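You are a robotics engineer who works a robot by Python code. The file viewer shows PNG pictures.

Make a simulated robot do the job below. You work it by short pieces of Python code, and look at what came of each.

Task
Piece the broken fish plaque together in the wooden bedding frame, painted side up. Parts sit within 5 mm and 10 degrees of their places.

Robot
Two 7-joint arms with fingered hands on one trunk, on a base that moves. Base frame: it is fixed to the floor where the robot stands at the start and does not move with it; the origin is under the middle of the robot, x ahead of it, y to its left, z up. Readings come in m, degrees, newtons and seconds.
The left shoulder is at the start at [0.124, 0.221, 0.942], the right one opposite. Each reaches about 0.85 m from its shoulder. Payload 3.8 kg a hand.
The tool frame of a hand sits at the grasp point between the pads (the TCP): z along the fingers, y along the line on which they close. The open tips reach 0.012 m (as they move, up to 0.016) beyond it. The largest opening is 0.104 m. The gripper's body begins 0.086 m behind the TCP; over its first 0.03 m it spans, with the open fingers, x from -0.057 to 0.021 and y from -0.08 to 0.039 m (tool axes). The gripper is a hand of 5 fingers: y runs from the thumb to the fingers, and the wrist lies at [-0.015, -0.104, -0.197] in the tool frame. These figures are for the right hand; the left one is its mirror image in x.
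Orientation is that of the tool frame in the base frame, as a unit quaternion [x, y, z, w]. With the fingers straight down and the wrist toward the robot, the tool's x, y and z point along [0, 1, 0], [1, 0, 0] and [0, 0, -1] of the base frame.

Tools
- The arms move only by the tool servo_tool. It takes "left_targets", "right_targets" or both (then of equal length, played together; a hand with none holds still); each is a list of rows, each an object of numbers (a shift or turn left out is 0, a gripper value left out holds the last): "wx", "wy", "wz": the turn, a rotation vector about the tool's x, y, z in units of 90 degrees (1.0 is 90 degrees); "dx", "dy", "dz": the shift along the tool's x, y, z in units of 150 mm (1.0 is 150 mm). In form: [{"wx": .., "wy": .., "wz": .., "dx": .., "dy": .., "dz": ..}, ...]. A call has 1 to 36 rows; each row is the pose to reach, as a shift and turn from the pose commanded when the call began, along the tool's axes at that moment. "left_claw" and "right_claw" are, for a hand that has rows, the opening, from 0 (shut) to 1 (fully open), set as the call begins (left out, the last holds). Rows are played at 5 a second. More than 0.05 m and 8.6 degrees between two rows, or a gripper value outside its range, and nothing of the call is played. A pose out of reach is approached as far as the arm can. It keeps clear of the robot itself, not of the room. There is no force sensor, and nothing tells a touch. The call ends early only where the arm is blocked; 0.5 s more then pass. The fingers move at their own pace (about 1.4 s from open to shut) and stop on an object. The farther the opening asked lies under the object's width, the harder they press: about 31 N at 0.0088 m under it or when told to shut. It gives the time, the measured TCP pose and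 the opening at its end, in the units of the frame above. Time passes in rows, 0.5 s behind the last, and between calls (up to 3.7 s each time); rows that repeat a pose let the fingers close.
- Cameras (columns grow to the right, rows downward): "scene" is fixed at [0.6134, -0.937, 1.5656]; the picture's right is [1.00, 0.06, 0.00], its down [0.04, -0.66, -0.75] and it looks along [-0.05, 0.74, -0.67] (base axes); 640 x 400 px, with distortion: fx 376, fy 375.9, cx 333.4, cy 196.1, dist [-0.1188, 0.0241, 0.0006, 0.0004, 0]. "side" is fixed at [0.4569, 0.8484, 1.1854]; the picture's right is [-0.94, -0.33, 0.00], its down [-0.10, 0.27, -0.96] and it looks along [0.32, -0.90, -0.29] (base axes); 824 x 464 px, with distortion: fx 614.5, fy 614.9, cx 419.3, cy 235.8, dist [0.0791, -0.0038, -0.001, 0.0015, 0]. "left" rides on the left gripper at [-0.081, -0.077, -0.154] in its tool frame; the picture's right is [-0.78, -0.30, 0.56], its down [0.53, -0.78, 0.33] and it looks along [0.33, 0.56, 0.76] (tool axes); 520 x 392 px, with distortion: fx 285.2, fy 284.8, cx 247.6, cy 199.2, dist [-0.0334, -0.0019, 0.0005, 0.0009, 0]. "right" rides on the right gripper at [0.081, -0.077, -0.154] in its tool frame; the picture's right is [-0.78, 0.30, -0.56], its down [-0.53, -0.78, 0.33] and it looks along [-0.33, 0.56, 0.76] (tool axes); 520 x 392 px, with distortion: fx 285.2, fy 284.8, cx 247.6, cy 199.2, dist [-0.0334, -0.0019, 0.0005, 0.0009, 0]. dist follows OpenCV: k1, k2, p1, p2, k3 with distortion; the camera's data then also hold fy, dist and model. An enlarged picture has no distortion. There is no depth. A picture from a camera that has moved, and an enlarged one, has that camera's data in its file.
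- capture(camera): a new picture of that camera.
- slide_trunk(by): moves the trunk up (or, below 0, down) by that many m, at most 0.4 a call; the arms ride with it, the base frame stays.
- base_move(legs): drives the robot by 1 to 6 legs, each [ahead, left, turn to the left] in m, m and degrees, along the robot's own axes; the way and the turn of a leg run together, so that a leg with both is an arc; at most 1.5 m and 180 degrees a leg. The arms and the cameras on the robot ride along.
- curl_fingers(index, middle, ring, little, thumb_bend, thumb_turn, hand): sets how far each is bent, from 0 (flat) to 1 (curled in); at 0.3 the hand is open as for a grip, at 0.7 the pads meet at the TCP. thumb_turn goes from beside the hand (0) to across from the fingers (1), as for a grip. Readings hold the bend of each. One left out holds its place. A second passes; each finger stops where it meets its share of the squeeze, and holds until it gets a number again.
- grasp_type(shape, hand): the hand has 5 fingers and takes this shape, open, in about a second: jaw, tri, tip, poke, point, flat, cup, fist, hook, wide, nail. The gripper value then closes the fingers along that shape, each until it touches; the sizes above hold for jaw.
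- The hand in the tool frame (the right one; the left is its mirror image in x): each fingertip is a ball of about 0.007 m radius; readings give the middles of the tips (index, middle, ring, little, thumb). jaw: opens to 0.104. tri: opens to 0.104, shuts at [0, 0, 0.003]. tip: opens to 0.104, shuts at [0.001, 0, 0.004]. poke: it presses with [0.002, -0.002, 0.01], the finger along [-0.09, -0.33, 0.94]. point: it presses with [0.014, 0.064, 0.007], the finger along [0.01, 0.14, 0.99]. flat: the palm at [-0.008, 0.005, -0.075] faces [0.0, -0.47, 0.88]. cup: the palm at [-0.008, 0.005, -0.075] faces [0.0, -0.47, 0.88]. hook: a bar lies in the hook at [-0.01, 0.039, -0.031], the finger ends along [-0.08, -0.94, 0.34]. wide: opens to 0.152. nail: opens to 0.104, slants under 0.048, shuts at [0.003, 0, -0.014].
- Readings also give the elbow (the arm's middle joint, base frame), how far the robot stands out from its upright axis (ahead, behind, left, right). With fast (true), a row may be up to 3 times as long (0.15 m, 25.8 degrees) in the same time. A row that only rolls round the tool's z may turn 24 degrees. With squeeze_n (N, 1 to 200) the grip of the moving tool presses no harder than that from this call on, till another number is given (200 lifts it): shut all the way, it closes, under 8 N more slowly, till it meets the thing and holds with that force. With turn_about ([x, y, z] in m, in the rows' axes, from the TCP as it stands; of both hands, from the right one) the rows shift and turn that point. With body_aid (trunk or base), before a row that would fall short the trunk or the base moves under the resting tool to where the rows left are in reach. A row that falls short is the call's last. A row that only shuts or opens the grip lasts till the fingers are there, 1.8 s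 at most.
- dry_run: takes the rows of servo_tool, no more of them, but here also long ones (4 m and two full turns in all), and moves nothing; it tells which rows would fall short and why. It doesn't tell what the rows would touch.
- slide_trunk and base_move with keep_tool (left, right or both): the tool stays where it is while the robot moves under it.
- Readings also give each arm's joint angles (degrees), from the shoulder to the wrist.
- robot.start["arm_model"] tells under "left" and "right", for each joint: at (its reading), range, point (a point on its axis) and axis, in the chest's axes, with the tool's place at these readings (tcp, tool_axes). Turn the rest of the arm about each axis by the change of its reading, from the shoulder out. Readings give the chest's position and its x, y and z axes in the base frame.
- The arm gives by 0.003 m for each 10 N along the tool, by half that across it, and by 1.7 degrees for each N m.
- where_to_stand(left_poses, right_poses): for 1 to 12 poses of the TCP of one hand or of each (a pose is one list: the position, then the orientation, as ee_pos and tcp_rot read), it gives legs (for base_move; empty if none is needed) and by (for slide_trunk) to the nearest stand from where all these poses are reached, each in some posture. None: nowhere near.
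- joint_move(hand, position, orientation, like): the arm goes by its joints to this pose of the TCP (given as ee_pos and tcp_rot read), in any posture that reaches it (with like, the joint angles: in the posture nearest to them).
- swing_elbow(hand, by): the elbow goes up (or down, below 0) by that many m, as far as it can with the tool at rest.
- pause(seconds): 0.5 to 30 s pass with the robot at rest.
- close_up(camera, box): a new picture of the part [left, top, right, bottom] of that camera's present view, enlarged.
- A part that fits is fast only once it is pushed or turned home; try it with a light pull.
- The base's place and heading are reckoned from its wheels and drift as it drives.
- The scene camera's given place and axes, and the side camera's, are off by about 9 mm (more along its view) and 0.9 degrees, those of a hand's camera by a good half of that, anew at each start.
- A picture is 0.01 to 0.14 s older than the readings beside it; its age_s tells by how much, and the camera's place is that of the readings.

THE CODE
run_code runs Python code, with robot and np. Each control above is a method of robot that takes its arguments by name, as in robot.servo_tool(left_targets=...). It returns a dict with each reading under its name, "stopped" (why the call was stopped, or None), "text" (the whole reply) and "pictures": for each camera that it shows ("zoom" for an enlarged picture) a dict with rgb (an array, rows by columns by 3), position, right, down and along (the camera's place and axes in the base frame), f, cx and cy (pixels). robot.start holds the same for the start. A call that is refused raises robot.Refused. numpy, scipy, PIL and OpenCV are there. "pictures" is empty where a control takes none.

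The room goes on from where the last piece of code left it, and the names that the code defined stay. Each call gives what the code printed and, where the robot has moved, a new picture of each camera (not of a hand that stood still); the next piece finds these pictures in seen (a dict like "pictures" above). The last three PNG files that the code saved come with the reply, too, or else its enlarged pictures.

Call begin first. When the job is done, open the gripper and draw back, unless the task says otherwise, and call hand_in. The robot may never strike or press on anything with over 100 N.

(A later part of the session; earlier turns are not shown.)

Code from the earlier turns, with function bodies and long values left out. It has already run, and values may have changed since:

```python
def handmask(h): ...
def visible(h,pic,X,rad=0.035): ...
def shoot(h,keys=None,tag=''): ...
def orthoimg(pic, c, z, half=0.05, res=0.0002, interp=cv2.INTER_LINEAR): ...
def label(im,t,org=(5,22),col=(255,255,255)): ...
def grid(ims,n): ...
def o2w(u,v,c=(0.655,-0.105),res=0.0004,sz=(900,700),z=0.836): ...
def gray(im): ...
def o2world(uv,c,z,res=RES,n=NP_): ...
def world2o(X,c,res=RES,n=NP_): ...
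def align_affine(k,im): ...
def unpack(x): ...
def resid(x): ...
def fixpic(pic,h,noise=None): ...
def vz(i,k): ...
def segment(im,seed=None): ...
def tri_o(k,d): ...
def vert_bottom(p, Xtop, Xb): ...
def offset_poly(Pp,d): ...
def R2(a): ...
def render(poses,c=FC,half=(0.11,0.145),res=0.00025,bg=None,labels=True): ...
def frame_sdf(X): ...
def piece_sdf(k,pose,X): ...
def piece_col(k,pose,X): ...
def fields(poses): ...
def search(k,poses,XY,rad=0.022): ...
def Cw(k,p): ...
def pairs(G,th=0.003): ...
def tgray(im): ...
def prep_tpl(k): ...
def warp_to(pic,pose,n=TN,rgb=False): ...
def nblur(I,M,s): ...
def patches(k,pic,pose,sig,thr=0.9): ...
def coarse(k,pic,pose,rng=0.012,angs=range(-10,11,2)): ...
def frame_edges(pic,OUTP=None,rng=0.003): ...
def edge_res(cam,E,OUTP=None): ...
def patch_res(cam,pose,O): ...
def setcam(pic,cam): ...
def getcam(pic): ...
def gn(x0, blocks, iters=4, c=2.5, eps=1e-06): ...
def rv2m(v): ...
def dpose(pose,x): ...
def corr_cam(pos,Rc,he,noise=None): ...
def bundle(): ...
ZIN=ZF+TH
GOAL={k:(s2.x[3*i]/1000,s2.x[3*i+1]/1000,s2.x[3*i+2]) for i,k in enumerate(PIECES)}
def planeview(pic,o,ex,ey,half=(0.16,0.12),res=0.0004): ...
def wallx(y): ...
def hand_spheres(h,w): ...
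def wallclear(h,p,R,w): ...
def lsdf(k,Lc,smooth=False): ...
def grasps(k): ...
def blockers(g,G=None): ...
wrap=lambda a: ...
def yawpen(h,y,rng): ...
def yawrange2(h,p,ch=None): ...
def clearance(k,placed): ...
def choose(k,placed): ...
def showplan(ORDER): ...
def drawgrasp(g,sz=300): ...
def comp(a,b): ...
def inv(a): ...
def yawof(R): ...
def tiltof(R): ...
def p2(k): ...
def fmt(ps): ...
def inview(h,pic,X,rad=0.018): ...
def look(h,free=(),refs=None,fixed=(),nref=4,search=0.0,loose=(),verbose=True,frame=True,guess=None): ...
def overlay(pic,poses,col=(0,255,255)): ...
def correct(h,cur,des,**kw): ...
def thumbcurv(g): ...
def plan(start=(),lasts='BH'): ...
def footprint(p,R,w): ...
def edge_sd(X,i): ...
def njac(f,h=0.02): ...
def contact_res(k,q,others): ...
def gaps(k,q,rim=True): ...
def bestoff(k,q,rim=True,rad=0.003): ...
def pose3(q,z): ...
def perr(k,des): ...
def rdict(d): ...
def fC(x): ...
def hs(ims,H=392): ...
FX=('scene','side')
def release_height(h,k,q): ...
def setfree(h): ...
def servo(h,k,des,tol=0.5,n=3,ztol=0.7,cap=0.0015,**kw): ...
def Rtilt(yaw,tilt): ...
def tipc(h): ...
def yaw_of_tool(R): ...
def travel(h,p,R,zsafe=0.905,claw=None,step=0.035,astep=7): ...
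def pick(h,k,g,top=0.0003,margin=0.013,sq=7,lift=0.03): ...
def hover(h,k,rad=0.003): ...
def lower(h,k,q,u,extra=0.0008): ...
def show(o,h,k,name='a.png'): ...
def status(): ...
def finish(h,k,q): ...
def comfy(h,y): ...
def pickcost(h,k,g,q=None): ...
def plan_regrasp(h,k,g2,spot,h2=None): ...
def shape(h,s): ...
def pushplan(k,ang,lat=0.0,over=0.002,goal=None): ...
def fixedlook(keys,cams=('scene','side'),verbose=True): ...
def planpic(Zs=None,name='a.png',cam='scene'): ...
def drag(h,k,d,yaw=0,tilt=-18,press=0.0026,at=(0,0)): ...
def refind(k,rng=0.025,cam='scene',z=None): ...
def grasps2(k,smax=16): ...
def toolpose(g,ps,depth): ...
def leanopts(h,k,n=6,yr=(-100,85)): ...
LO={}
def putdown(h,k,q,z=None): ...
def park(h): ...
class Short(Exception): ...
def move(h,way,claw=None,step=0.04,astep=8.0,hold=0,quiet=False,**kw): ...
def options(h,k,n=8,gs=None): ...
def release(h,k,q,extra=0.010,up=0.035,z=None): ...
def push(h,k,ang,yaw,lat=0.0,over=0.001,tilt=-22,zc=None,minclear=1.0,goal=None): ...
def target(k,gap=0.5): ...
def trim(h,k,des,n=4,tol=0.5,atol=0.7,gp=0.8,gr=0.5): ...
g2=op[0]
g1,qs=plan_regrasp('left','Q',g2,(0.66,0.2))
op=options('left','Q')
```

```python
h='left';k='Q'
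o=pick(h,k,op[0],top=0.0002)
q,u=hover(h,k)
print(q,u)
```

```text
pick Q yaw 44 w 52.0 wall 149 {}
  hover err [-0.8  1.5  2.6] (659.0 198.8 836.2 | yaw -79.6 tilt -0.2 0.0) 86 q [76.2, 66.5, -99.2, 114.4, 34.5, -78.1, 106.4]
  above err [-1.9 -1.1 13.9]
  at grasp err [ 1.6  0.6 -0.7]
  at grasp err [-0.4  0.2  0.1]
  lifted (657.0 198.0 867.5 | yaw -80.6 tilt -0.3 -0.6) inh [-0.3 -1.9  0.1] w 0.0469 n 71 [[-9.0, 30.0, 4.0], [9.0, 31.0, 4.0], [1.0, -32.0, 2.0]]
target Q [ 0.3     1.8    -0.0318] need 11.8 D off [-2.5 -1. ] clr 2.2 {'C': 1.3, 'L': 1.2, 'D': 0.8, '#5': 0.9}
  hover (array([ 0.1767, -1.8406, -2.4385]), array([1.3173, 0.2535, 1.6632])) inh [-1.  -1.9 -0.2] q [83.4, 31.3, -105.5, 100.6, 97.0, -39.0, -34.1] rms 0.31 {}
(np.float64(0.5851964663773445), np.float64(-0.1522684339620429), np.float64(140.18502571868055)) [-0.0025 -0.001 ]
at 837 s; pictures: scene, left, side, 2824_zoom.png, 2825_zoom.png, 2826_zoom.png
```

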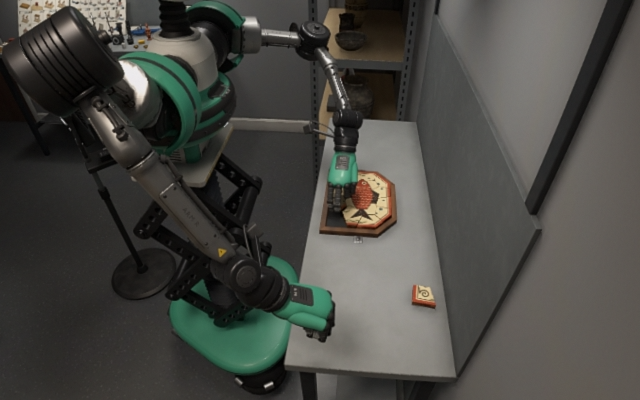

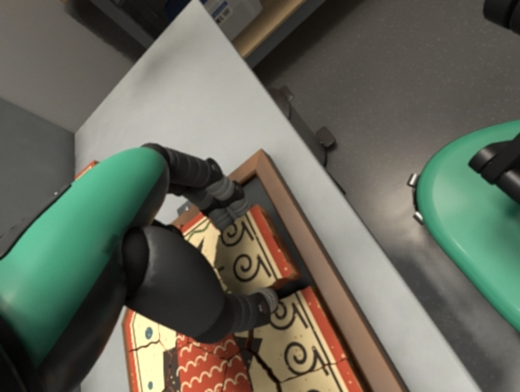

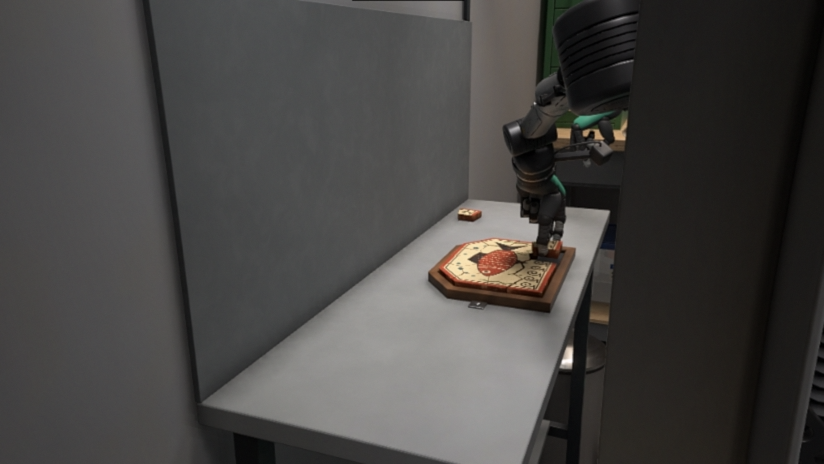

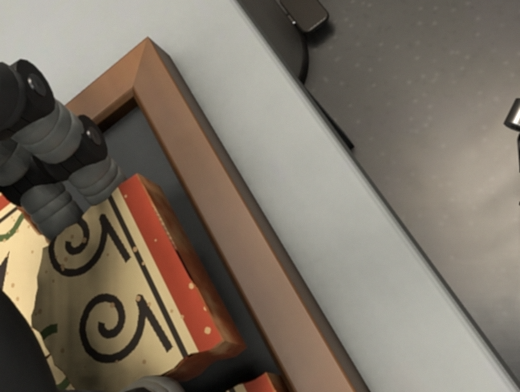

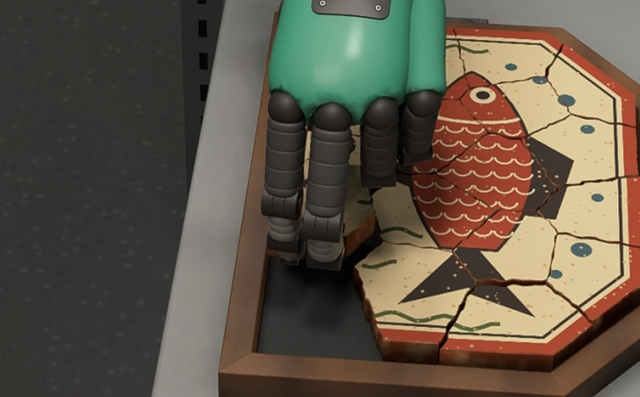

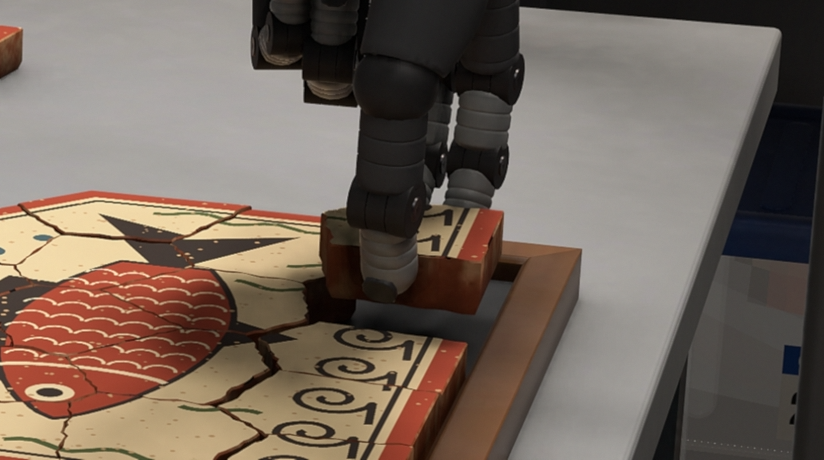

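```python
o=lower(h,k,q,u*0.7,extra=0.0005)
need,why=release_height(h,k,q)
print(need,why)
o=trim(h,k,pose3(q,ZIN+need+0.0004))
print(rdict(gaps(k,p2(k))))
```

```text
servo Q err [ 1.2  0.1 -0.4] [-0.4 -0.3 -0.4] n [78, 7, 33] rms 0.33 sd 0.10 defl [ 1.1  0.  -0.3] inh [-0.8 -2.  -0. ] {}
  servo Q err [ 0.  -0.1 -0.1] [-0.5 -0.3 -1.7] n [78, 7, 34] rms 0.36 sd 0.11 defl [ 0.2 -0.  -0.2] inh [-0.2 -2.   0.1] {}
  servo Q err [-0.5  0.4  0.4] [-0.   0.3  0.4] n [77, 4, 33] rms 0.32 sd 0.17 defl [-0.5  0.4  0.4] inh [-0.2 -2.   0.1] {}
  servo Q err [-0.3  0.3  0.7] [0.3 0.5 1.4] n [77, 4, 31] rms 0.36 sd 0.15 defl [-0.   0.4  1. ] inh [-0.7 -2.   0.1] {}
  servo Q err [-0.3  0.2 -0.7] [0.3 0.4 0.3] n [79, 5, 34] rms 0.34 sd 0.12 defl [-0.3  0.6  0.1] inh [-0.7 -2.   0.2] {}
  gaps {'C': 1.4, 'L': 1.6, 'D': 0.8, '#5': 0.5}
0.01175931277216069 D
  gaps {'C': 1.4, 'L': 1.6, 'D': 0.8, '#5': 0.5}
{'C': 1.4, 'L': 1.6, 'D': 0.8, '#5': 0.5}
at 841 s; pictures: scene, left, side, 2874_zoom.png, 2875_zoom.png, 2876_zoom.png
```

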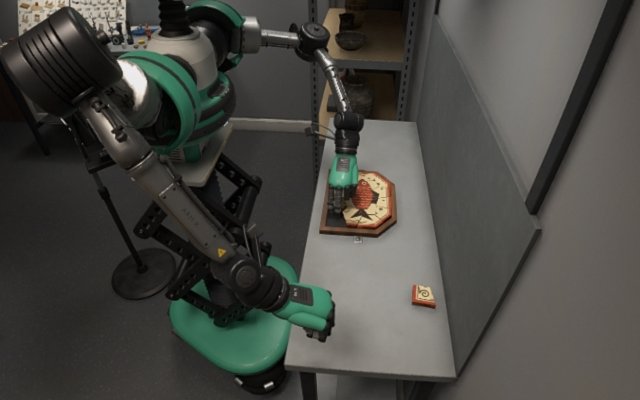

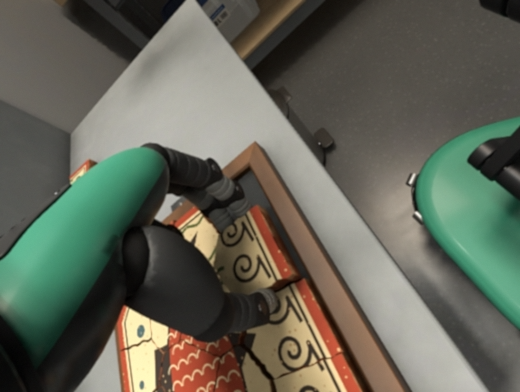

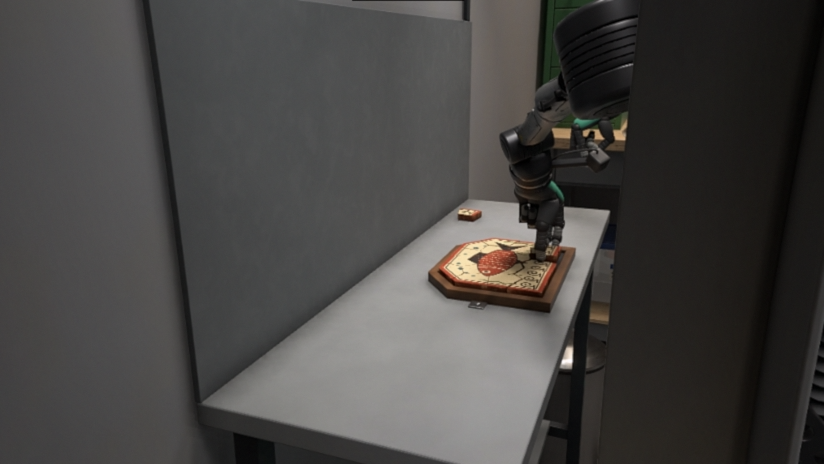

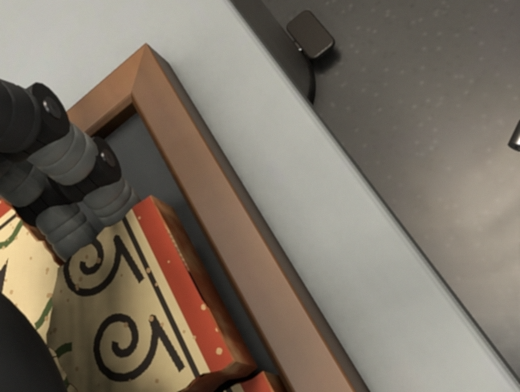

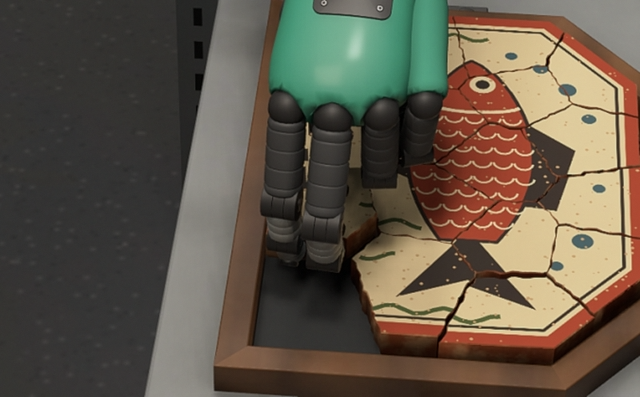

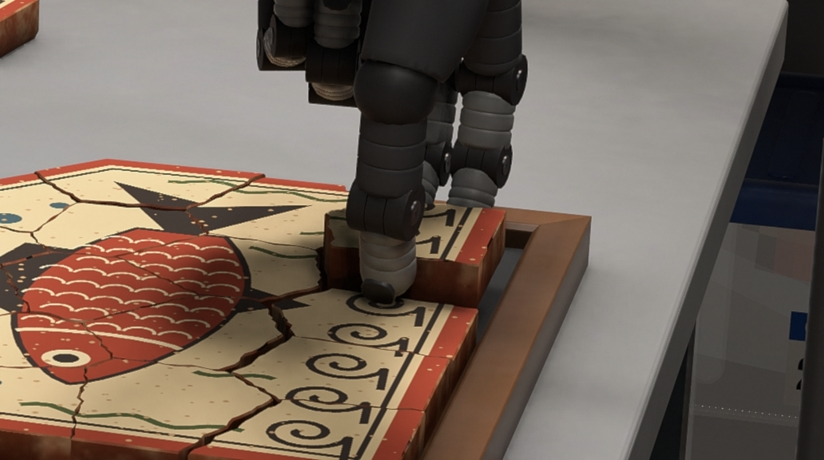

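```python
q=(q[0]+0.0003,q[1],q[2])
o=trim(h,k,pose3(q,ZIN+need+0.0003),tol=0.35)
print(rdict(gaps(k,p2(k))))
```

```text
trim Q err [-0.1  0.2 -0.2] [ 0.3 -0.  -0.5] defl [-0.5  0.7 -0.1] {}
  gaps {'C': 1.0, 'L': 1.1, 'D': 0.4, '#5': 1.0}
{'C': 1.0, 'L': 1.1, 'D': 0.4, '#5': 1.0}
at 842 s; pictures: scene, side, 2884_zoom.png, 2885_zoom.png, 2886_zoom.png
```

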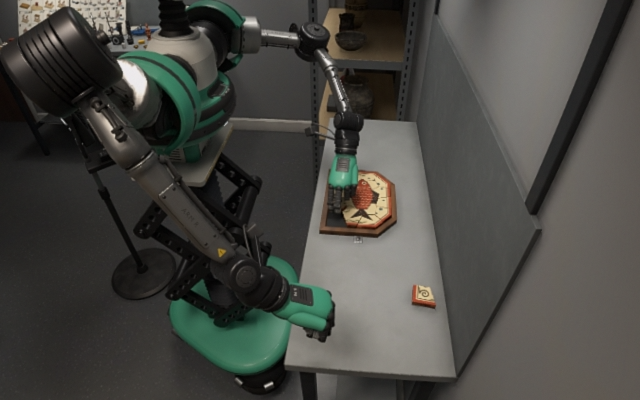

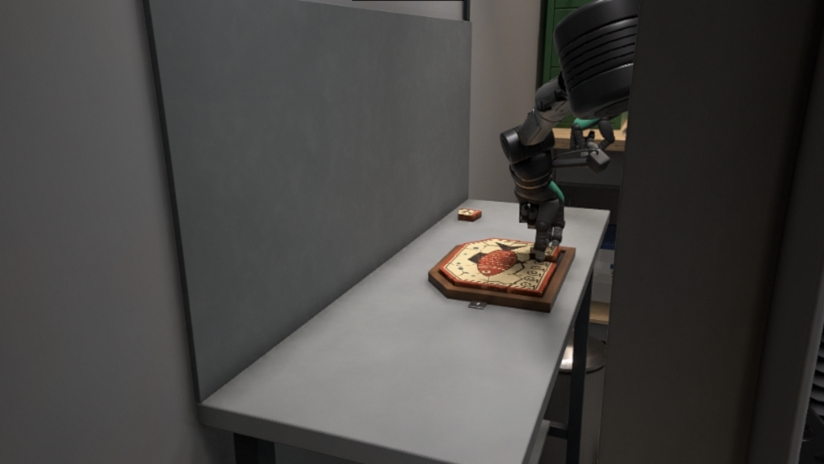

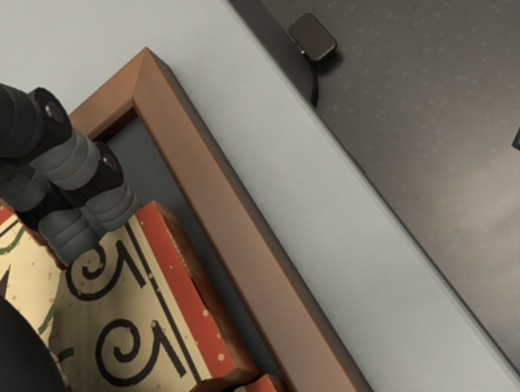

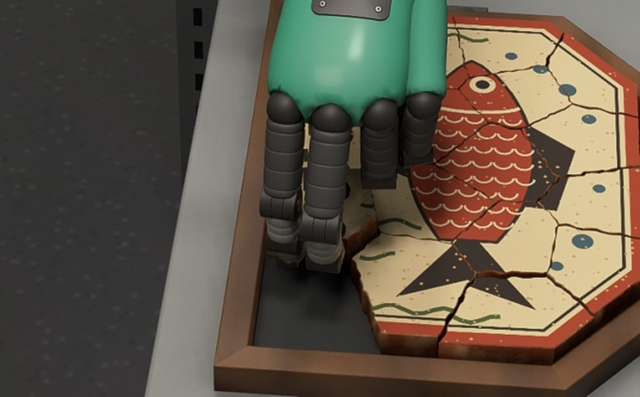

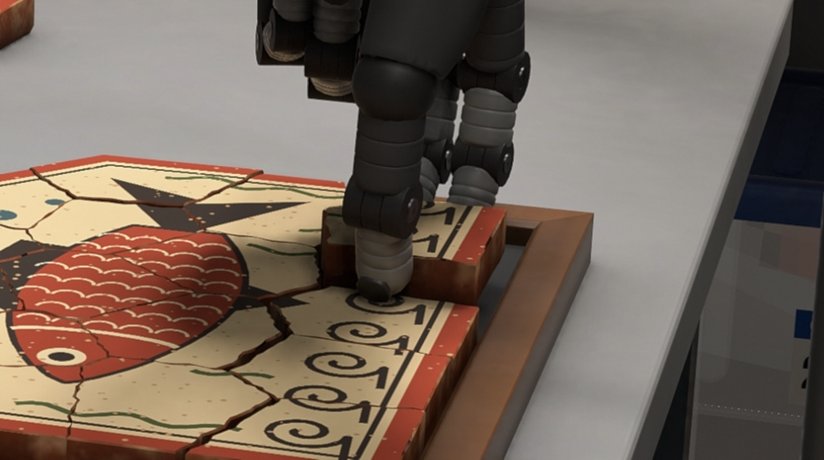

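```python
o=finish(h,k,q)
print(rdict(gaps('H',GOAL['H'])), rdict(gaps('H',target('H'))), np.array(target('H'))-np.array(GOAL['H']))
```

```text
released Q (array([-0.94  ,  0.3197,  0.0797]), array([ 0.1135,  0.0281, -2.1706])) rms 0.29 [86, 38, 82]
  gaps {'C': 1.6, 'L': 1.6, 'D': -0.2, '#5': -0.5}
placed: N(-0.0 1.5 -0.2) R(0.2 2.0 -0.1) O(0.5 2.0 -0.3) I(0.5 1.3 -0.2) P(1.8 1.8 -0.3) K(1.0 1.5 -0.3) J(0.2 1.8 -0.1) G(1.3 1.7 -0.4) C(1.5 1.8 -0.2) M(1.5 2.2 -0.9) A(0.8 1.5 -0.1) E(1.4 -0.3 1.1) L(2.1 2.5 -0.4) B(-1.2 1.6 -0.3) F(-0.5 2.3 -0.2) D(-1.1 2.8 0.3) Q(-0.4 2.1 -2.2)
{'L': 2.7, 'Q': 2.0, '#4': 1.0, '#5': 0.9} {'L': 2.0, 'Q': 0.9, '#4': 2.0, '#5': 1.5} [0.0006 0.001  0.0714]
at 845 s; pictures: scene, left, side, a.png
```

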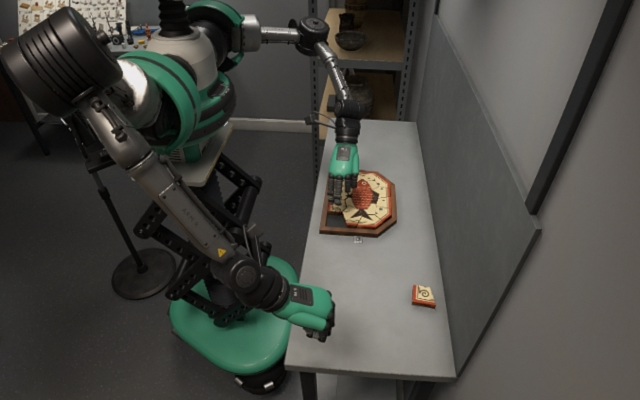

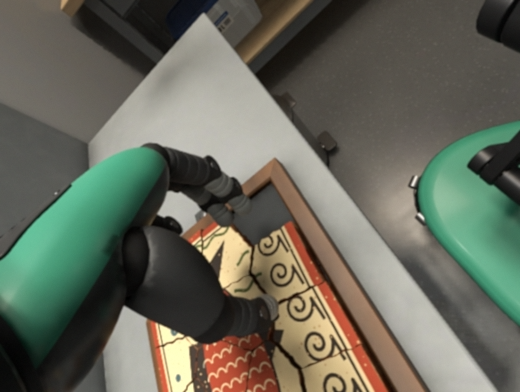

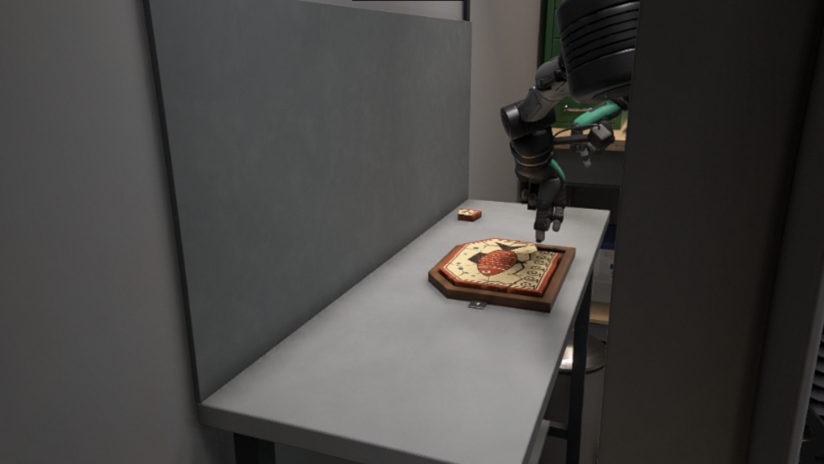

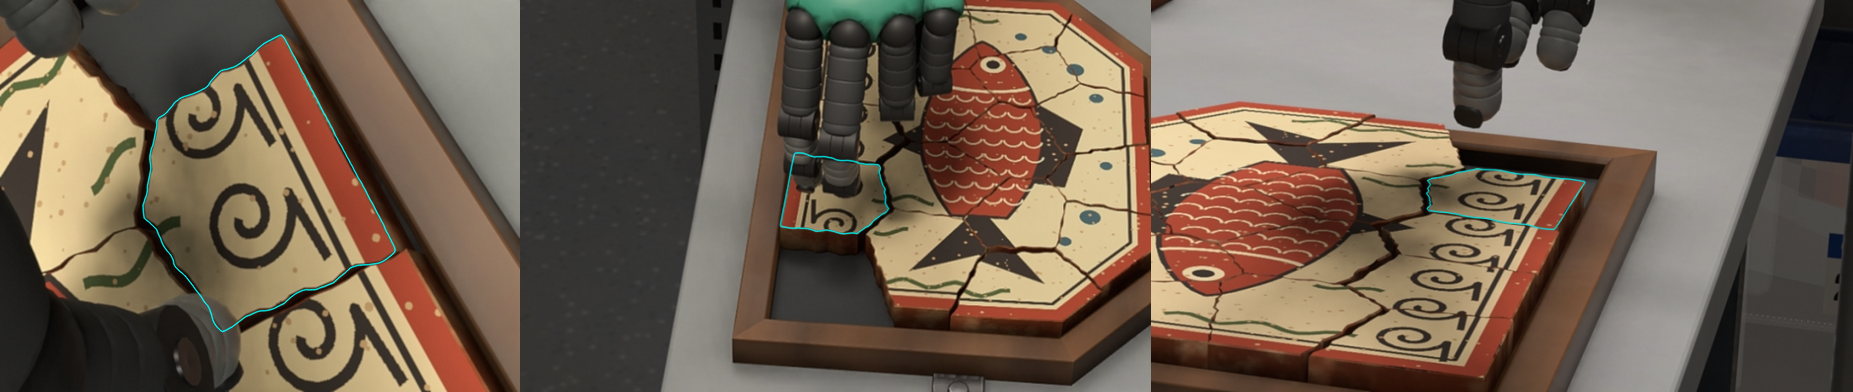

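```python
park('left')
h='right';k='H'
op=options(h,k)
print(type(LO['H']))
try:
    for g in LO['H'][:6]:
        print({a:(np.round(b,4) if not isinstance(b,(str,frozenset)) else b) for a,b in g.items() if a in ('phi','ty','s','cost','wc','w','ang','tot','lean','tx')})
except Exception as e:
    print(e, LO['H'])
```

```text
'k': 'H', 'phi': 64, 'c': array([-0.0156,  0.0045]), 'w': np.float64(0.04865471935242642), 'ang': array([-12.234 , -16.5143, -13.9175]), 'amax': np.float64(31.758583919155868), 's': np.float64(0.016000000000000042), 'tips': array([[ 0.0075,  0.0313],
       [-0.0112,  0.0341],
       [-0.0293, -0.0236]]), 'ey': array([0.4384, 0.8988]), 'cv': [np.float32(0.7289266), np.float32(-0.14723185), np.float32(1.8146998)], 'cost': np.float64(77.61746162789004), 'ty': -4}, np.float64(0.006633454021668603)), (np.float64(81.99032104341283), {'k': 'H', 'phi': 284, 'c': array([-0.0121,  0.0029]), 'w': np.float64(0.05121778804200705), 'ang': array([22.918 , 23.0234,  2.3584]), 'amax': np.float64(23.60770398264056), 's': np.float64(-0.010999999999999982), 'tips': array([[-0.0138, -0.0273],
       [ 0.0055, -0.0303],
       [-0.0199,  0.0345]]), 'ey': array([ 0.2419, -0.9703]), 'cv': [np.float32(-0.06916374), np.float32(-0.025952235), np.float32(1.8202039)], 'cost': np.float64(69.99032104341283), 'ty': 12}, np.float64(0.012934700538581173)), (np.float64(82.47258076021265), {'k': 'H', 'phi': 60, 'c': array([-0.0119,  0.0035]), 'w': np.float64(0.05058360038066065), 'ang': array([-28.5842, -20.2343,   2.1496]), 'amax': np.float64(31.61000759488084), 's': np.float64(0.012000000000000038), 'tips': array([[ 0.0136,  0.0296],
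       [-0.0051,  0.0332],
       [-0.028 , -0.0245]]), 'ey': array([0.5  , 0.866]), 'cv': [np.float32(-1.1134744), np.float32(0.42153335), np.float32(1.7276248)], 'cost': np.float64(70.47258076021265), 'ty': -12}, np.float64(0.0077849181078258976)), (np.float64(82.53064254145295), {'k': 'H', 'phi': 292, 'c': array([-0.0062,  0.0021]), 'w': np.float64(0.056320319416471754), 'ang': array([30.6993, 30.2089, -9.9049]), 'amax': np.float64(30.77653035727111), 's': np.float64(-0.004999999999999977), 'tips': array([[-0.0034, -0.0289],
       [ 0.0173, -0.0322],
       [-0.0194,  0.0347]]), 'ey': array([ 0.3746, -0.9272]), 'cv': [np.float32(-0.022846274), np.float32(0.027324073), np.float32(1.7292136)], 'cost': np.float64(74.53064254145295), 'ty': 8}, np.float64(0.008108318205811843)), (np.float64(83.47177670813548), {'k': 'H', 'phi': 288, 'c': array([-0.0092,  0.0025]), 'w': np.float64(0.0535806172886473), 'ang': array([26.9015, 27.9511, -3.9621]), 'amax': np.float64(28.109149616999883), 's': np.float64(-0.00799999999999998), 'tips': array([[-0.0087, -0.0281],
       [ 0.0112, -0.0312],
       [-0.0197,  0.0346]]), 'ey': array([ 0.309 , -0.9511]), 'cv': [np.float32(0.08864794), np.float32(0.056550838), np.float32(1.7866614)], 'cost': np.float64(71.47177670813548), 'ty': 12}, np.float64(0.016157216566784066)), (np.float64(84.24317355290125), {'k': 'H', 'phi': 276, 'c': array([-0.0165,  0.0036]), 'w': np.float64(0.04829159200609031), 'ang': array([15.2083, 14.616 ,  8.968 ]), 'amax': np.float64(26.377295883895965), 's': np.float64(-0.015999999999999986), 'tips': array([[-0.0224, -0.0259],
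       [-0.004 , -0.0288],
       [-0.0197,  0.0346]]), 'ey': array([ 0.1045, -0.9945]), 'cv': [np.float32(0.13046525), np.float32(-0.03620237), np.float32(1.709287)], 'cost': np.float64(68.24317355290125), 'ty': 16}, np.float64(0.017913964250333564)), (np.float64(85.13318244135564), {'k': 'H', 'phi': 60, 'c': array([-0.0128,  0.0038]), 'w': np.float64(0.05011119729617837), 'ang': array([-22.2254, -22.0187,  -5.2029]), 'amax': np.float64(31.61000759488084), 's': np.float64(0.01300000000000004), 'tips': array([[ 0.0125,  0.0296],
       [-0.0061,  0.0334],
       [-0.0289, -0.024 ]]), 'ey': array([0.5  , 0.866]), 'cv': [np.float32(-1.3855547), np.float32(0.32185203), np.float32(1.845547)], 'cost': np.float64(77.13318244135564), 'ty': -8}, np.float64(0.006049084954294135)), (np.float64(85.26345285296657), {'k': 'H', 'phi': 280, 'c': array([-0.0148,  0.0032]), 'w': np.float64(0.0493593245164282), 'ang': array([18.9662, 18.2655,  9.2777]), 'amax': np.float64(27.367517179424958), 's': np.float64(-0.013999999999999985), 'tips': array([[-0.0187, -0.0265],
       [ 0.0001, -0.0294],
       [-0.0203,  0.0344]]), 'ey': array([ 0.1736, -0.9848]), 'cv': [np.float32(0.021842308), np.float32(0.013182871), np.float32(1.8263478)], 'cost': np.float64(73.26345285296657), 'ty': 12}, np.float64(0.009706408915223591)), (np.float64(85.68292025683454), {'k': 'H', 'phi': 56, 'c': array([-0.0089,  0.0029]), 'w': np.float64(0.052777746624359786), 'ang': array([-13.8701, -23.6774,   9.7141]), 'amax': np.float64(31.32337423960288), 's': np.float64(0.009000000000000036), 'tips': array([[ 0.0197,  0.0292],
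       [-0.0001,  0.032 ],
       [-0.0275, -0.0247]]), 'ey': array([0.5592, 0.829 ]), 'cv': [np.float32(1.6011363), np.float32(-0.7309001), np.float32(1.6206996)], 'cost': np.float64(69.68292025683454), 'ty': -16}, np.float64(0.007257494445854449)), (np.float64(86.04923629508932), {'k': 'H', 'phi': 292, 'c': array([-0.0073,  0.002 ]), 'w': np.float64(0.05585488507860405), 'ang': array([30.4921, 30.4341, -2.5474]), 'amax': np.float64(31.098085197066727), 's': np.float64(-0.005999999999999978), 'tips': array([[-0.0046, -0.0287],
       [ 0.0162, -0.032 ],
       [-0.0204,  0.0344]]), 'ey': array([ 0.3746, -0.9272]), 'cv': [np.float32(-0.037472695), np.float32(0.053033233), np.float32(1.9278834)], 'cost': np.float64(78.04923629508932), 'ty': 8}, np.float64(0.009166350746022595)), (np.float64(89.90029721731848), {'k': 'H', 'phi': 60, 'c': array([-0.0138,  0.0042]), 'w': np.float64(0.04960717932512468), 'ang': array([-15.0177, -23.1546, -13.0918]), 'amax': np.float64(30.88094779642473), 's': np.float64(0.01400000000000004), 'tips': array([[ 0.0115,  0.0299],
       [-0.0072,  0.0335],
       [-0.0297, -0.0234]]), 'ey': array([0.5  , 0.866]), 'cv': [np.float32(-1.0483414), np.float32(0.14835596), np.float32(1.8566288)], 'cost': np.float64(81.90029721731848), 'ty': -8}, np.float64(0.006974686391251992)), (np.float64(90.4634347990696), {'k': 'H', 'phi': 288, 'c': array([-0.0102,  0.0024]), 'w': np.float64(0.05307021636698593), 'ang': array([27.3203, 28.1091,  3.6715]), 'amax': np.float64(28.109149616999883), 's': np.float64(-0.00899999999999998), 'tips': array([[-0.0098, -0.0279],
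       [ 0.0101, -0.031 ],
       [-0.0206,  0.0343]]), 'ey': array([ 0.309 , -0.9511]), 'cv': [np.float32(0.073328614), np.float32(0.016904436), np.float32(1.9395761)], 'cost': np.float64(78.4634347990696), 'ty': 12}, np.float64(0.017189912543250557)), (np.float64(91.89244659713106), {'k': 'H', 'phi': 284, 'c': array([-0.0131,  0.0028]), 'w': np.float64(0.050698210468369906), 'ang': array([22.6243, 22.9837, 10.3763]), 'amax': np.float64(28.950267217917784), 's': np.float64(-0.011999999999999983), 'tips': array([[-0.0149, -0.0271],
       [ 0.0044, -0.0301],
       [-0.0209,  0.0342]]), 'ey': array([ 0.2419, -0.9703]), 'cv': [np.float32(-0.036523677), np.float32(-0.018849038), np.float32(1.9228133)], 'cost': np.float64(79.89244659713106), 'ty': 12}, np.float64(0.013941602870562037)), (np.float64(93.37459091304545), {'k': 'H', 'phi': 292, 'c': array([-0.0083,  0.0019]), 'w': np.float64(0.055248582981184), 'ang': array([30.2699, 30.7765,  5.6748]), 'amax': np.float64(31.47901252372814), 's': np.float64(-0.0069999999999999785), 'tips': array([[-0.0057, -0.0286],
       [ 0.015 , -0.0319],
       [-0.0213,  0.034 ]]), 'ey': array([ 0.3746, -0.9272]), 'cv': [np.float32(-0.012889504), np.float32(0.06884243), np.float32(2.019627)], 'cost': np.float64(85.37459091304545), 'ty': 8}, np.float64(0.010195859051083028)), (np.float64(94.90704067881771), {'k': 'H', 'phi': 288, 'c': array([-0.0113,  0.0023]), 'w': np.float64(0.05240324483617585), 'ang': array([27.5651, 28.0425, 12.1654]), 'amax': np.float64(30.971850280295403), 's': np.float64(-0.009999999999999981), 'tips': array([[-0.011 , -0.0277],
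       [ 0.009 , -0.0308],
       [-0.0215,  0.0339]]), 'ey': array([ 0.309 , -0.9511]), 'cv': [np.float32(0.019056723), np.float32(-0.0409605), np.float32(1.9816915)], 'cost': np.float64(86.90704067881771), 'ty': 8}, np.float64(0.006678431414845393))]
at 850 s; pictures: scene, left, side
```

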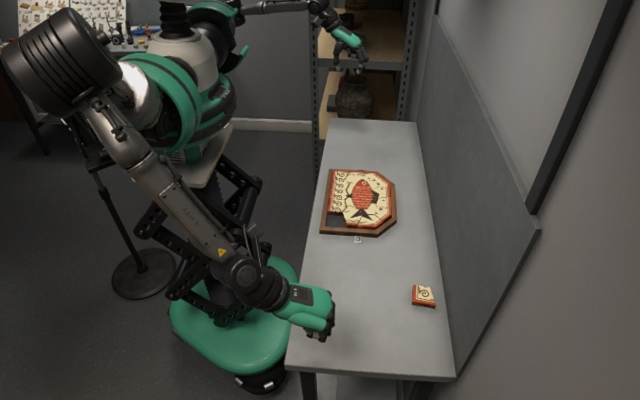

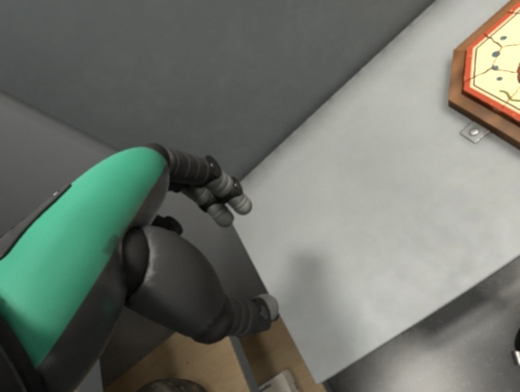

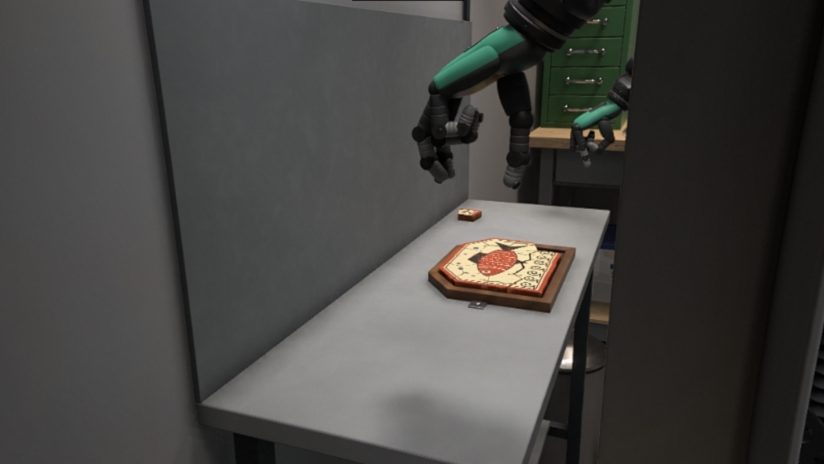

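```python
for c,g,wc in LO['H'][:14]:
    print('%.0f phi %d ty %d s %.0f cost %.0f w %.1f wall %.1f'%(c,g['phi'],g['ty'],g['s']*1e3,g['cost'],g['w']*1e3,wc*1e3),np.round(g['ang']))
print()
op=options('right','H')
```

```text
21 phi 84 ty -8 s 8 cost 13 w 47.2 wall 7.1 [-2.  3. -4.]
22 phi 84 ty -8 s 7 cost 14 w 47.3 wall 6.1 [ 1.  4. -3.]
22 phi 84 ty -4 s 10 cost 18 w 47.0 wall 6.2 [-4. -1. -3.]
22 phi 80 ty -8 s 9 cost 14 w 47.1 wall 6.4 [-2. -0.  1.]
22 phi 84 ty -8 s 9 cost 14 w 47.1 wall 8.1 [-5.  2. -4.]
24 phi 80 ty -8 s 10 cost 16 w 47.1 wall 7.4 [-5. -0.  1.]
25 phi 80 ty -12 s 8 cost 13 w 47.1 wall 8.4 [ 1. -0.  1.]
25 phi 80 ty -4 s 12 cost 21 w 47.0 wall 6.5 [-9. -4.  1.]
25 phi 80 ty -12 s 6 cost 13 w 47.1 wall 6.5 [ 7. -3.  0.]
26 phi 80 ty -12 s 7 cost 14 w 47.1 wall 7.5 [ 4. -1.  0.]
26 phi 80 ty -8 s 11 cost 18 w 47.1 wall 8.4 [-8. -2.  1.]
27 phi 84 ty -4 s 11 cost 23 w 46.9 wall 7.2 [-1. -4. -3.]
27 phi 84 ty -12 s 6 cost 15 w 47.2 wall 8.2 [ 5.  4. -3.]
28 phi 80 ty -16 s 3 cost 12 w 46.8 wall 6.8 [ 6. -2.  1.]

  0 right H tot 53 pick 80 place 87 s 0 cost 11 [-12.   3.   2.] cv -0.0 w 47 wall -9 HIGH Q
  1 right H tot 60 pick 0 place 7 s 0 cost 20 [-5. -3. -8.] cv -0.0 w 45 wall -13 HIGH L
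  2 right H tot 62 pick 88 place 95 s 6 cost 20 [ 1.  7. -6.] cv 0.0 w 48 wall -9 HIGH Q
  3 right H tot 63 pick 8 place 15 s 0 cost 23 [  1.  -1. -19.] cv -0.1 w 46 wall -13 HIGH L
  4 right H tot 67 pick 72 place 79 s 0 cost 26 [ -2. -12.   9.] cv 0.1 w 48 wall -12 HIGH QL
  5 right H tot 71 pick -8 place 0 s 3 cost 30 [ -9. -13.  -1.] cv 0.0 w 45 wall -14 HIGH L
  6 right H tot 74 pick 16 place 23 s 0 cost 34 [  3.   9. -26.] cv 0.1 w 48 wall -12 HIGH L
  7 right H tot 76 pick 96 place 103 s 1 cost 29 [ 11.  15. -15.] cv -0.1 w 49 wall -32 HIGH Q
at 850 s; pictures: none, as the robot has not moved
```

```python
h='right';k='H'
g1=LO['H'][4][1]
shape('right','tri')
o=pick(h,k,g1,top=-0.0007,margin=0.011)
```

```text
pick H yaw 84 w 47.1 wall 8 {}
  hover err [1.5 0.5 0.4] (796.2 -433.1 836.2 | yaw 0.1 tilt -0.0 0.0) 60 q [54.6, 35.5, -36.1, 47.1, -94.2, 79.7, 86.8]
  above err [ 0.1 -0.5 17.2]
  at grasp err [-0.5 -0.2 -0.6]
NOT SEEN H 0
  at grasp err [-1.5 -1.3 -0.5]
  at grasp err [ 1.1  1.2 -0.3]
  lifted (795.2 -435.0 865.9 | yaw 1.0 tilt 0.5 1.9) inh [-8.7 -4.1  0.2] w 0.0411 n 53 [[9.0, 27.0, 4.0], [-10.0, 26.0, 4.0], [1.0, -30.0, 3.0]]
at 865 s; pictures: scene, right, side, 2915_zoom.png, 2918_zoom.png, 2922_zoom.png
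```

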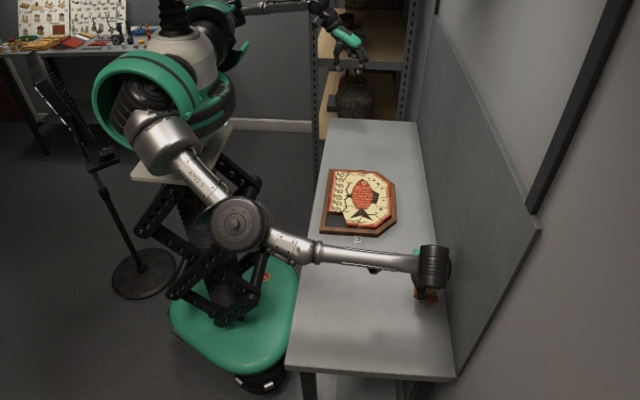

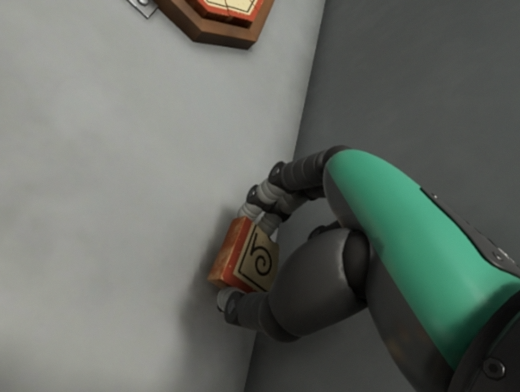

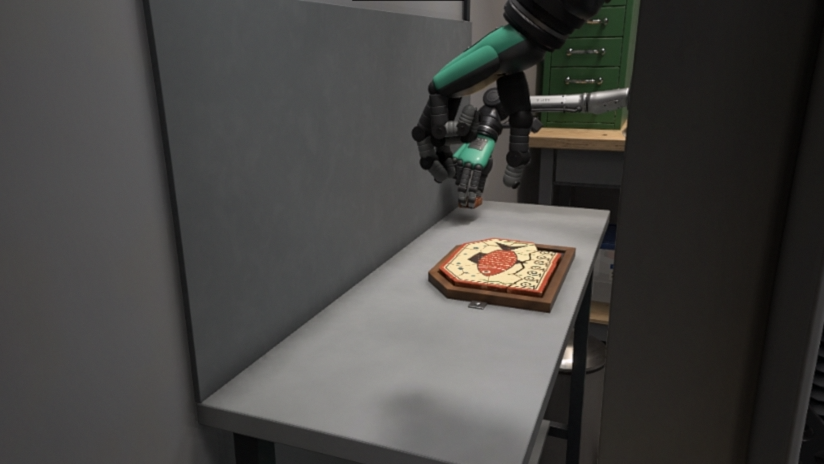

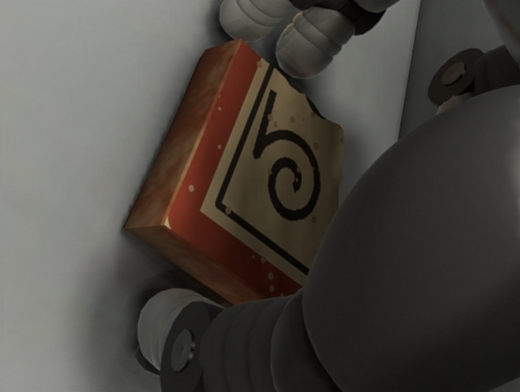

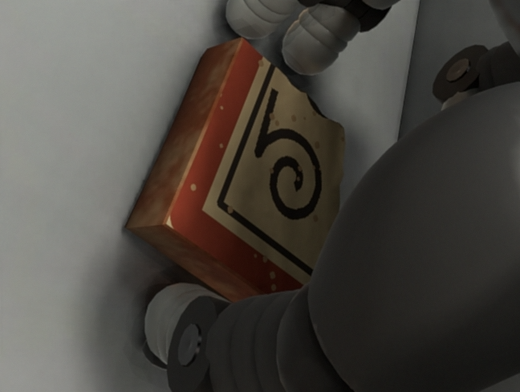

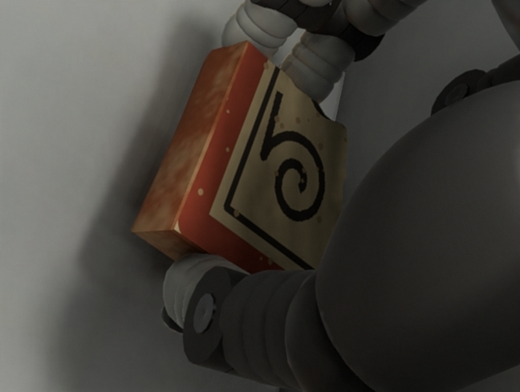

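```python
o=putdown('right','H',(0.64,-0.37,-20.0))
op=options('right','H')
```

```text
hover (array([-0.3959,  0.4311,  0.1938]), array([-0.2867, -1.1182, -0.4182])) [12.5, 62.2, -26.2, 111.4, -106.4, 51.1, 138.9]
  servo H err [ 0.4 -0.1  0.3] [-0.7 -0.5  0.7] n [51, None, None] rms 0.75 sd 0.25 defl [-0.2 -0.3  0.2] inh [-8.9 -3.9  0.1] {}
  released H (array([ 0.2058, -0.278 ,  0.2648]), array([-0.0923,  0.254 ,  0.6221])) rms 0.60 [55, None, None]
  0 right H tot 34 pick 60 place 87 s 0 cost 11 [-12.   3.   2.] cv -0.0 w 47 wall 142 HIGH Q
  1 right H tot 42 pick -19 place 7 s 0 cost 20 [-5. -3. -8.] cv -0.0 w 45 wall 144 HIGH L
  2 right H tot 44 pick 68 place 95 s 6 cost 20 [ 1.  7. -6.] cv 0.0 w 48 wall 149 HIGH Q
  3 right H tot 44 pick -11 place 15 s 0 cost 23 [  1.  -1. -19.] cv -0.1 w 46 wall 143 HIGH L
  4 right H tot 48 pick 52 place 79 s 0 cost 26 [ -2. -12.   9.] cv 0.1 w 48 wall 141 HIGH QL
  5 right H tot 52 pick -27 place 0 s 3 cost 30 [ -9. -13.  -1.] cv 0.0 w 45 wall 144 HIGH L
  6 right H tot 55 pick -3 place 23 s 0 cost 34 [  3.   9. -26.] cv 0.1 w 48 wall 144 HIGH L
  7 right H tot 58 pick 76 place 103 s 1 cost 29 [ 11.  15. -15.] cv -0.1 w 49 wall 147 HIGH Q
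at 873 s; pictures: scene, right, side, 2947_zoom.png, 2948_zoom.png, 2949_zoom.png
```

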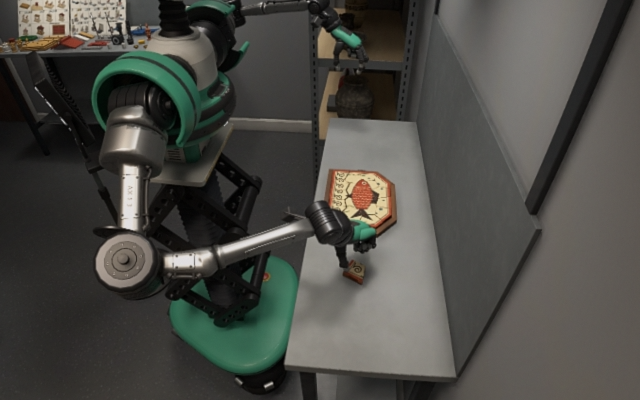

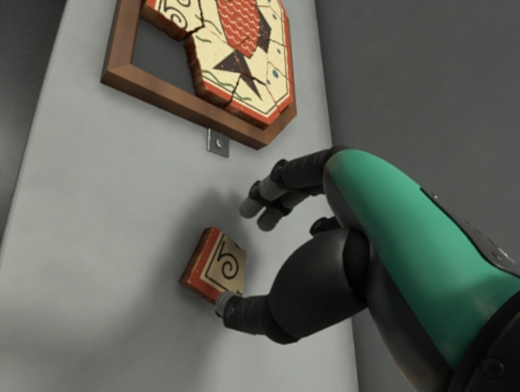

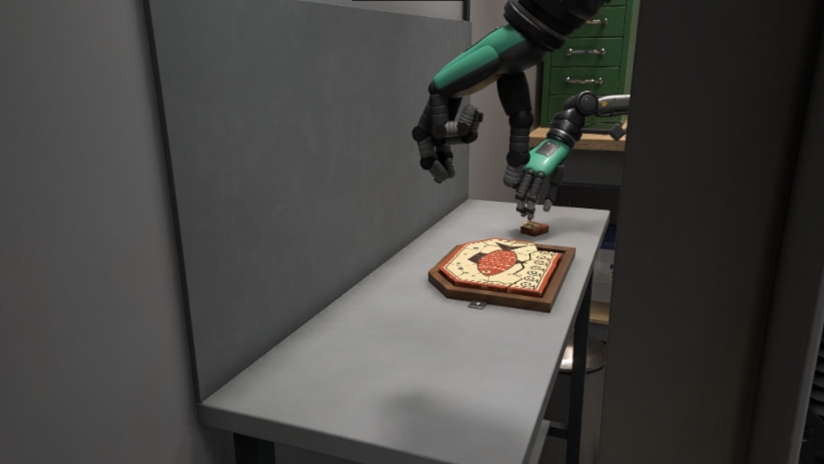

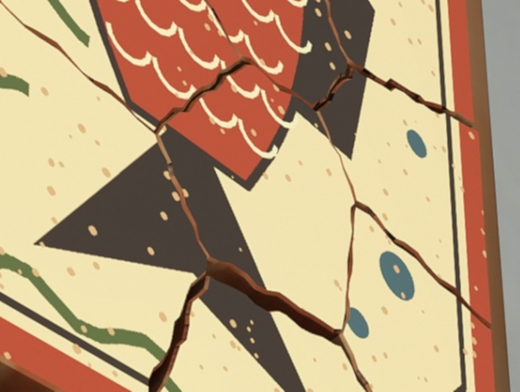

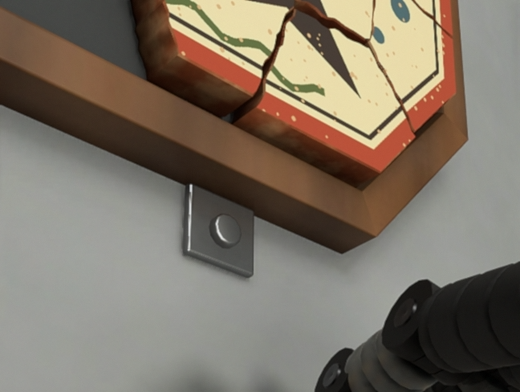

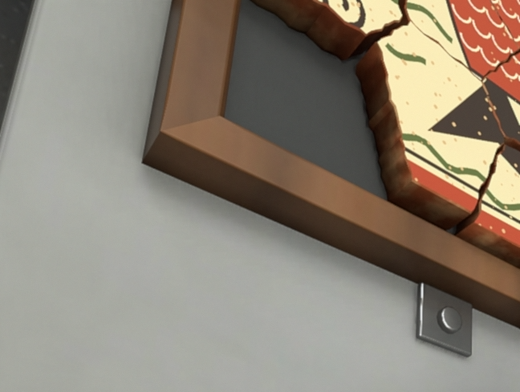

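```python
h='right';k='H'
o=pick(h,k,op[0],top=0.0003)
q,u=hover(h,k)
print(q,u)
o=look(h,loose=[k],fixed=FX)
show(o,h,k)
```

```text
pick H yaw 61 w 46.9 wall 142 {}
  hover err [-0.1 -1.1  0.4] (640.2 -370.4 836.5 | yaw -19.4 tilt -0.1 0.2) 71 q [18.8, 58.9, -26.3, 103.5, -97.5, 60.4, 137.9]
  above err [ 0.5  1.2 15.1]
  at grasp err [-0.6 -0.1  0.7]
  at grasp err [-0.7  0.1  0.3]
  lifted (639.2 -373.1 867.6 | yaw -19.6 tilt -0.0 0.9) inh [-0.5 -3.8  0.3] w 0.0407 n 64 [[9.0, 27.0, 3.0], [-8.0, 27.0, 4.0], [-0.0, -30.0, 2.0]]
target H [0.6    1.     0.0714] need 11.6 Q off [-1.5 -2. ] clr 3.0 {'L': 2.0, 'Q': 0.9, '#4': 2.0, '#5': 1.5}
  hover (array([-2.0446,  1.0602, -1.933 ]), array([ 0.4314,  0.1786, -0.5953])) inh [-0.5 -3.7  0.4] q [28.8, 43.5, -42.3, 111.0, -105.3, 70.0, 134.9] rms 0.33 {}
(np.float64(0.5841978373752081), np.float64(-0.20432742442170473), np.float64(7.554168448360145)) [-0.0015 -0.002 ]
 look right rms 0.33 camfix [-0.3  0.6  0.1 -0.5 -0.4  1. ] sd [0.13 0.11 0.17] n {'riH': 62, 'riL': 4, 'riQ': 20, 'riC': 34, 'riD': 48, 'ri#4': 45, 'ri#5': 20, 'wide': 99}
   tcp-cmd [-2.3  0.7  0.6] [-0.18  0.23 -0.22] H(580.7 -205.2 866.2 | yaw 7.0 tilt 0.4 0.2) sd 0.07
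at 885 s; pictures: scene, right, side, a.png
```

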